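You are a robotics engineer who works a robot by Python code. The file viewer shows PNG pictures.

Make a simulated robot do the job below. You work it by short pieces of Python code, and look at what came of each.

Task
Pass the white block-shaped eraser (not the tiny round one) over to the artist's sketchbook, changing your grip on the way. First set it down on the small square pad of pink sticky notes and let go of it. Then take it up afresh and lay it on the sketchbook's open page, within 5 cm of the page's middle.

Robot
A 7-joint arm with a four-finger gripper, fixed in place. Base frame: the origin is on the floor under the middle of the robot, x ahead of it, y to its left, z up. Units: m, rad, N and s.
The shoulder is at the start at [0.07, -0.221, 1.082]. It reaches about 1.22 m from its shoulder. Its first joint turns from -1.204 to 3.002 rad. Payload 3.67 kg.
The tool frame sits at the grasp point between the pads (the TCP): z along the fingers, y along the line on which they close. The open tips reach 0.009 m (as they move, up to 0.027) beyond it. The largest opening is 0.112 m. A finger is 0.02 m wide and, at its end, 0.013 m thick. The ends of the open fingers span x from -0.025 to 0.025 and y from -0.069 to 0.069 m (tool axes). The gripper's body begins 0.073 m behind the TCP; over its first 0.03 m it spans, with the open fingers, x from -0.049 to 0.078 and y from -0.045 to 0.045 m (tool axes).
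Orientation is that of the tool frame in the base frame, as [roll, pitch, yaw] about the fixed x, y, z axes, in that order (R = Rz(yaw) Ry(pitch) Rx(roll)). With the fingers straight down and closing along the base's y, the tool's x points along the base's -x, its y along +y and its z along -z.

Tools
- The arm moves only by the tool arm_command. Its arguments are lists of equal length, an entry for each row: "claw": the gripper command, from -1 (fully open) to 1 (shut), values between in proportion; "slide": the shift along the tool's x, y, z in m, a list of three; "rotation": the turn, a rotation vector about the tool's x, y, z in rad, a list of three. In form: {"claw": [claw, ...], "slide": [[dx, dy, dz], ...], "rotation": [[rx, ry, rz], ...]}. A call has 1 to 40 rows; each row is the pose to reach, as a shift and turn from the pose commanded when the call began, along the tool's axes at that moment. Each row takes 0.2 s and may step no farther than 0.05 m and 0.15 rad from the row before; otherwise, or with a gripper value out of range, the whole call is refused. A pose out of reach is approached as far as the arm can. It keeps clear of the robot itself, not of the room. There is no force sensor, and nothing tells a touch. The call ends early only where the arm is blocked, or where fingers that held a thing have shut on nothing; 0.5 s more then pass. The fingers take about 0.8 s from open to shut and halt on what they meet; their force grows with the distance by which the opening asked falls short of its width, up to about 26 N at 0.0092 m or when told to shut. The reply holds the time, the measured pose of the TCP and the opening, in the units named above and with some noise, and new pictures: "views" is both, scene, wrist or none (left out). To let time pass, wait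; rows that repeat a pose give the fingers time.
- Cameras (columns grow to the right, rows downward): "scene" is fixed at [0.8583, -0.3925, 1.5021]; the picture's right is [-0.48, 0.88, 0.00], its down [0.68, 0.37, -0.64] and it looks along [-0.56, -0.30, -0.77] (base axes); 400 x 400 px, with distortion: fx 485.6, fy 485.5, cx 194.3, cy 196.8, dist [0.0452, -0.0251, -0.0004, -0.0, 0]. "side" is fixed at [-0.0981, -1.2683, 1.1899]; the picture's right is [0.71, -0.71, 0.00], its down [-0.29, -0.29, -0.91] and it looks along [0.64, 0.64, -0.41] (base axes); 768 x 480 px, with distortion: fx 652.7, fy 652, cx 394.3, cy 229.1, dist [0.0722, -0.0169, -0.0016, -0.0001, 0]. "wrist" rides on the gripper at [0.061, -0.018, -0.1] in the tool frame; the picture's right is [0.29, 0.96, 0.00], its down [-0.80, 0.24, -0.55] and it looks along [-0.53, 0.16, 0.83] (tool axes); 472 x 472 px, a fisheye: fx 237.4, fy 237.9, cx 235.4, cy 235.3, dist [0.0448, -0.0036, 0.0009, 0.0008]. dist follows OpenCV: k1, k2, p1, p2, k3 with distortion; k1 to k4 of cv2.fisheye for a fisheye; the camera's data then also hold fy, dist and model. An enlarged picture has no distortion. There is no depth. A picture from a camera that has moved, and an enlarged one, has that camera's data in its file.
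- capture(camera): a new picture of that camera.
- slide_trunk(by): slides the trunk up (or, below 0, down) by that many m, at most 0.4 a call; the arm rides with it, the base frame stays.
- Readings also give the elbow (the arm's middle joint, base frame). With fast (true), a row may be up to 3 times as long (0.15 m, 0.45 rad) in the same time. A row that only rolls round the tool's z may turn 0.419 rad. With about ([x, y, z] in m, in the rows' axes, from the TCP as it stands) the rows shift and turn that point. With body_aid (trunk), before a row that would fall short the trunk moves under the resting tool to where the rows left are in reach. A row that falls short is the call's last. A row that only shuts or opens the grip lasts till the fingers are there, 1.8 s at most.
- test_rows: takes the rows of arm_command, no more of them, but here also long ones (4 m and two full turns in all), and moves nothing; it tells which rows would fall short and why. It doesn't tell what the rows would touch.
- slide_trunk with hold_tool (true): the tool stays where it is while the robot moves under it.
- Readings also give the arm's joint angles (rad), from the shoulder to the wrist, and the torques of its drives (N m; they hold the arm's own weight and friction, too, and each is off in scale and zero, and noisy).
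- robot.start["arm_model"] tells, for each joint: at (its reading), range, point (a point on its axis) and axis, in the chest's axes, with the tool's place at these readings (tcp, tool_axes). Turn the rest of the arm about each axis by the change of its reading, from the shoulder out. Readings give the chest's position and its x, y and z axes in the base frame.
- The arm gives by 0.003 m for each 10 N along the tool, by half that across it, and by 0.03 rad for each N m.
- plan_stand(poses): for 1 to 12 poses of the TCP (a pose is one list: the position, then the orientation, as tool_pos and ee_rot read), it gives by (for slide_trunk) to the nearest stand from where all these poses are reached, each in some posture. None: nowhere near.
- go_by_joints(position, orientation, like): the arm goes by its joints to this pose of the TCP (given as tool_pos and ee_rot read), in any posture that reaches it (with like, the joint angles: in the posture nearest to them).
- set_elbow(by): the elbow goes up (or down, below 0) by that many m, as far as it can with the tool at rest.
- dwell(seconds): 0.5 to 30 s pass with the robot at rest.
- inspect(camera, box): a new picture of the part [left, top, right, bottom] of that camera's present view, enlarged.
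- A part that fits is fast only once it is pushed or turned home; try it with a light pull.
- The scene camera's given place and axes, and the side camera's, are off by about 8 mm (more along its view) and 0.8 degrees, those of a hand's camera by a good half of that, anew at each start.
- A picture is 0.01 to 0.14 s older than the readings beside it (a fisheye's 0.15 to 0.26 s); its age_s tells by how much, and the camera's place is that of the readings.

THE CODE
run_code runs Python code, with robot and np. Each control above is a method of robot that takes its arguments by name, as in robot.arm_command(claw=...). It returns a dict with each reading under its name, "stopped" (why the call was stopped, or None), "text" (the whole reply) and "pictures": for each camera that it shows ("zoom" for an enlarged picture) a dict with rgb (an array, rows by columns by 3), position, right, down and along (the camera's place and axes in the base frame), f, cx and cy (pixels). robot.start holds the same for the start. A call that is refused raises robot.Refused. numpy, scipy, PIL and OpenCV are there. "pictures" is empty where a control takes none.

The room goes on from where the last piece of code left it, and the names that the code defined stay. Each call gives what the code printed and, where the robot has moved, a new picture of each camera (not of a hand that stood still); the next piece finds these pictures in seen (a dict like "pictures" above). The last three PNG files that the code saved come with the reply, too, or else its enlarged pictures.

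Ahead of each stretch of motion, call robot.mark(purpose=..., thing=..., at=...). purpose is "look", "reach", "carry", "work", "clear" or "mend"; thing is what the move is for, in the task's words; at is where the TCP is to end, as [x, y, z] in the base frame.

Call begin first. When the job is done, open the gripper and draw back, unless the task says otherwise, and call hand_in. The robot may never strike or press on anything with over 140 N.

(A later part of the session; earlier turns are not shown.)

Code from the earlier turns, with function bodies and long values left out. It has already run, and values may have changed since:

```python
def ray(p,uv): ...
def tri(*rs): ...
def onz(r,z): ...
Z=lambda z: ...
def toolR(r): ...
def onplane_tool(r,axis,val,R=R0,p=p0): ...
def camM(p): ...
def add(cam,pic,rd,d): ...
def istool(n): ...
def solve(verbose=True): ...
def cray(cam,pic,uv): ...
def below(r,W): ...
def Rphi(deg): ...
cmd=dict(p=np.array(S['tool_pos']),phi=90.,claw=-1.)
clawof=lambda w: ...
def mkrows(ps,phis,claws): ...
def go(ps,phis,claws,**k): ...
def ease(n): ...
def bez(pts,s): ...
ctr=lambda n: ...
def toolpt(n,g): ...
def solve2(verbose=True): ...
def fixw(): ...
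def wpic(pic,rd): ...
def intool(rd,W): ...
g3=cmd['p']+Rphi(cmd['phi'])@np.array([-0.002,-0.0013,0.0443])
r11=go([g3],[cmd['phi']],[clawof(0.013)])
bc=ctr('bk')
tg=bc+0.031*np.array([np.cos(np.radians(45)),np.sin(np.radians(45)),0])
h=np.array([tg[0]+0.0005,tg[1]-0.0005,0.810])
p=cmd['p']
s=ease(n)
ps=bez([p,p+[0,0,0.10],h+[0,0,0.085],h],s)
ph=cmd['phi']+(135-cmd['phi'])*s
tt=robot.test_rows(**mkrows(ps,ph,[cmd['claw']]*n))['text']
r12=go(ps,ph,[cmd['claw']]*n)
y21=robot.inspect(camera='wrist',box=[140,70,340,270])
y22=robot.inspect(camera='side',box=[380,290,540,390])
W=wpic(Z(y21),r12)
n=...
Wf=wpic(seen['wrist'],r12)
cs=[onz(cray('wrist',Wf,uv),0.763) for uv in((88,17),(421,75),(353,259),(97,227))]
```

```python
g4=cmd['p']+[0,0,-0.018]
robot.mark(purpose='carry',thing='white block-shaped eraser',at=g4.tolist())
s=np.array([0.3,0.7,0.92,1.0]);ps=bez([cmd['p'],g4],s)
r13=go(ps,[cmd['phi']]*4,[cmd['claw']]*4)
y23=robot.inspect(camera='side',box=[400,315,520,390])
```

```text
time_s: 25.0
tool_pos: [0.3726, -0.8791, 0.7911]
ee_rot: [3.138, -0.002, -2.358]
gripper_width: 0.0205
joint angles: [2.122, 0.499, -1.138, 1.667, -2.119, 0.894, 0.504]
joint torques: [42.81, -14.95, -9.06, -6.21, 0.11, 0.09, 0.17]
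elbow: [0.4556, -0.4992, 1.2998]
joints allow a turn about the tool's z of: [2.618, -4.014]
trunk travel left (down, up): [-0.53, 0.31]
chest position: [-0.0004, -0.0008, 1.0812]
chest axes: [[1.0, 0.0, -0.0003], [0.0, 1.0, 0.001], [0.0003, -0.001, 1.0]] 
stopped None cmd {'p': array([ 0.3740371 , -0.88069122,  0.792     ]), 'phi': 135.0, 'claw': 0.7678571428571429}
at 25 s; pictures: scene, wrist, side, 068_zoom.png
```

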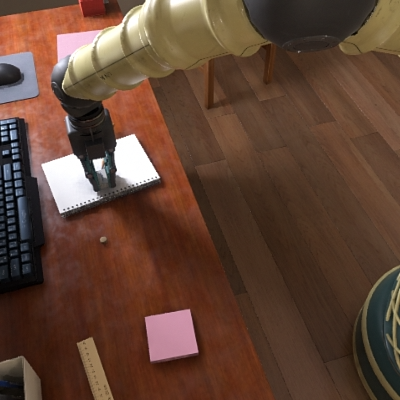

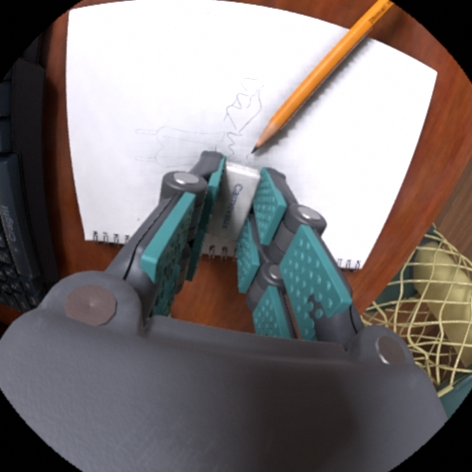

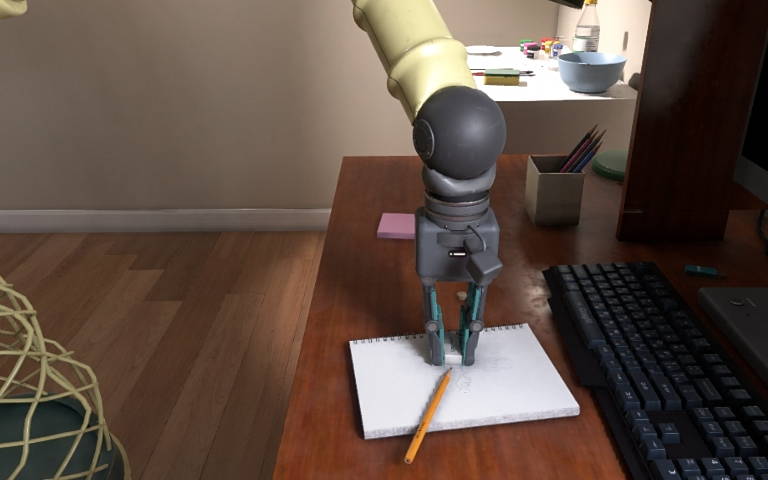

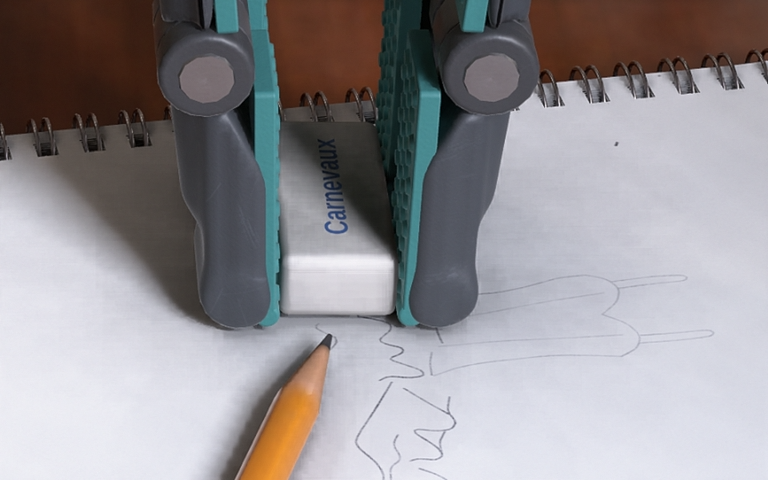

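```python
h=g4+[0,0.03,0.15]
robot.mark(purpose='clear',thing='white block-shaped eraser',at=h.tolist())
r14=go([g4],[cmd['phi']],[clawof(0.040)])
assert r14['gripper_width']>0.033
n=8;s=ease(n);ps=bez([g4,g4+[0,0,0.09],h],s);cl=cmd['claw']+(-1-cmd['claw'])*np.clip((s-0.1)/0.8,0,1)
r15=go(ps,[cmd['phi']]*n,cl)
y24=robot.inspect(camera='side',box=[330,300,600,480])
y25=robot.inspect(camera='scene',box=[35,105,175,245])
```

```text
time_s: 25.7
tool_pos: [0.3738, -0.8795, 0.7905]
ee_rot: [3.136, -0.002, -2.358]
gripper_width: 0.0397
joint angles: [2.122, 0.499, -1.138, 1.665, -2.119, 0.895, 0.504]
joint torques: [41.67, -13.25, -9.36, -5.85, 0.26, -0.19, 0.25]
elbow: [0.4536, -0.499, 1.2987]
joints allow a turn about the tool's z of: [2.618, -4.014]
trunk travel left (down, up): [-0.53, 0.31]
chest position: [-0.0004, -0.0006, 1.0813]
chest axes: [[1.0, 0.0, -0.0003], [0.0, 1.0, 0.0007], [0.0003, -0.0007, 1.0]] 
stopped None cmd {'p': array([ 0.3740371 , -0.88069122,  0.792     ]), 'phi': 135.0, 'claw': 0.2857142857142857}
time_s: 27.7
tool_pos: [0.3725, -0.8503, 0.9419]
ee_rot: [-3.141, -0.001, -2.358]
gripper_width: 0.1115
joint angles: [2.257, 0.33, -1.321, 1.742, -2.213, 1.061, 0.543]
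joint torques: [40.87, -13.99, -9.26, -8.02, 0.27, -0.16, 0.25]
elbow: [0.4449, -0.4239, 1.3807]
joints allow a turn about the tool's z of: [2.618, -4.014]
trunk travel left (down, up): [-0.53, 0.31]
chest position: [-0.0005, -0.0008, 1.0813]
chest axes: [[1.0, 0.0, -0.0002], [0.0, 1.0, 0.0009], [0.0002, -0.0009, 1.0]] 
stopped None cmd {'p': array([ 0.3740371 , -0.85069122,  0.942     ]), 'phi': 135.0, 'claw': -0.9999999999999999}
at 28 s; pictures: scene, wrist, side, 072_zoom.png, 073_zoom.png
```

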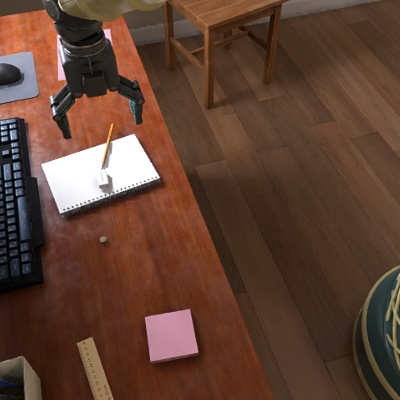

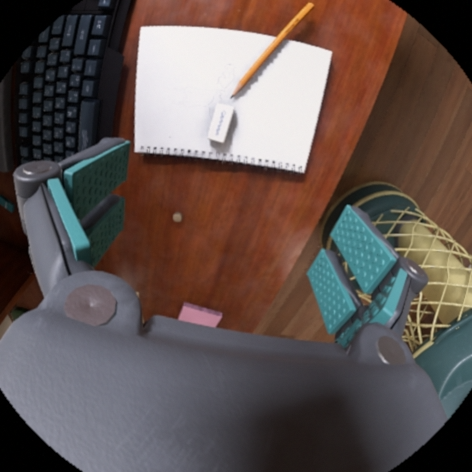

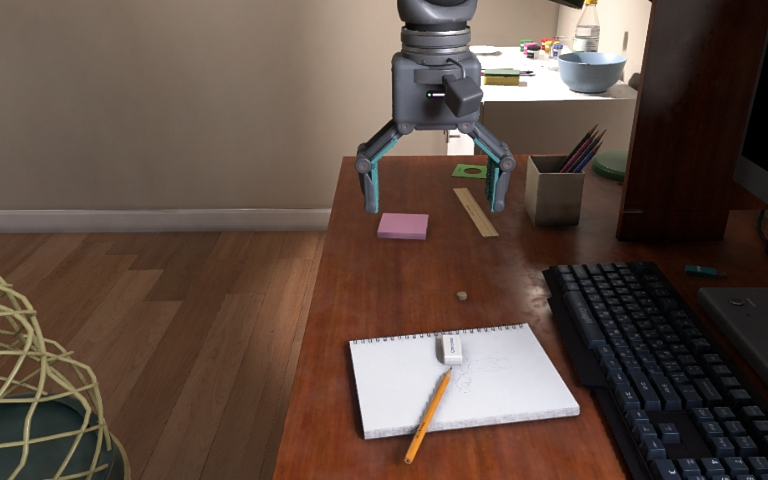

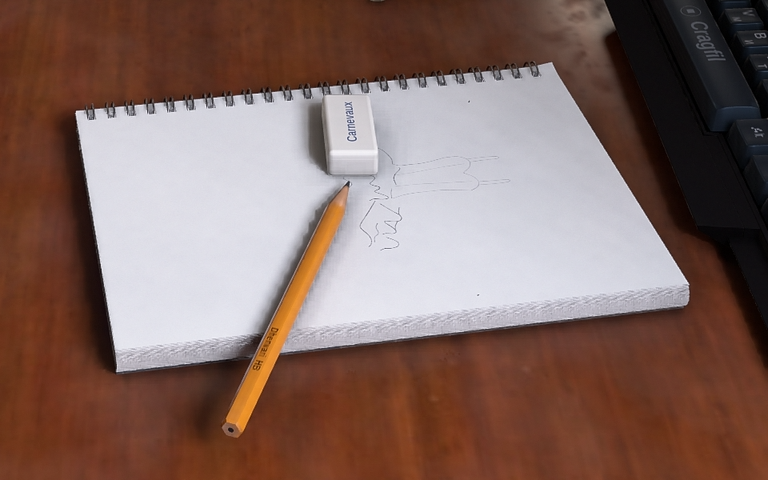

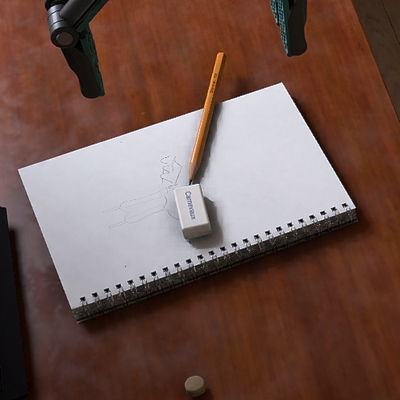

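```python
L=[tri(cray('scene',Z(y25),a),cray('side',Z(y24),b))[0] for a,b in(((174,188),(378,151)),((199,183),(328,151)),((210,223),(322,95)),((182,229),(369,95)))]
c=np.mean(L,0);print(np.round(L,4),c,np.linalg.norm((c-bc)[:2]))
```

```text
[[ 0.3636 -0.9008  0.7751]
 [ 0.3506 -0.8871  0.7749]
 [ 0.3789 -0.8587  0.7744]
 [ 0.3925 -0.8728  0.7744]] [ 0.37139478 -0.87985413  0.77470354] 0.029775170612118505
at 28 s; pictures: none, as the robot has not moved
```

Request:
hand_in()

```text
Handed in.
```

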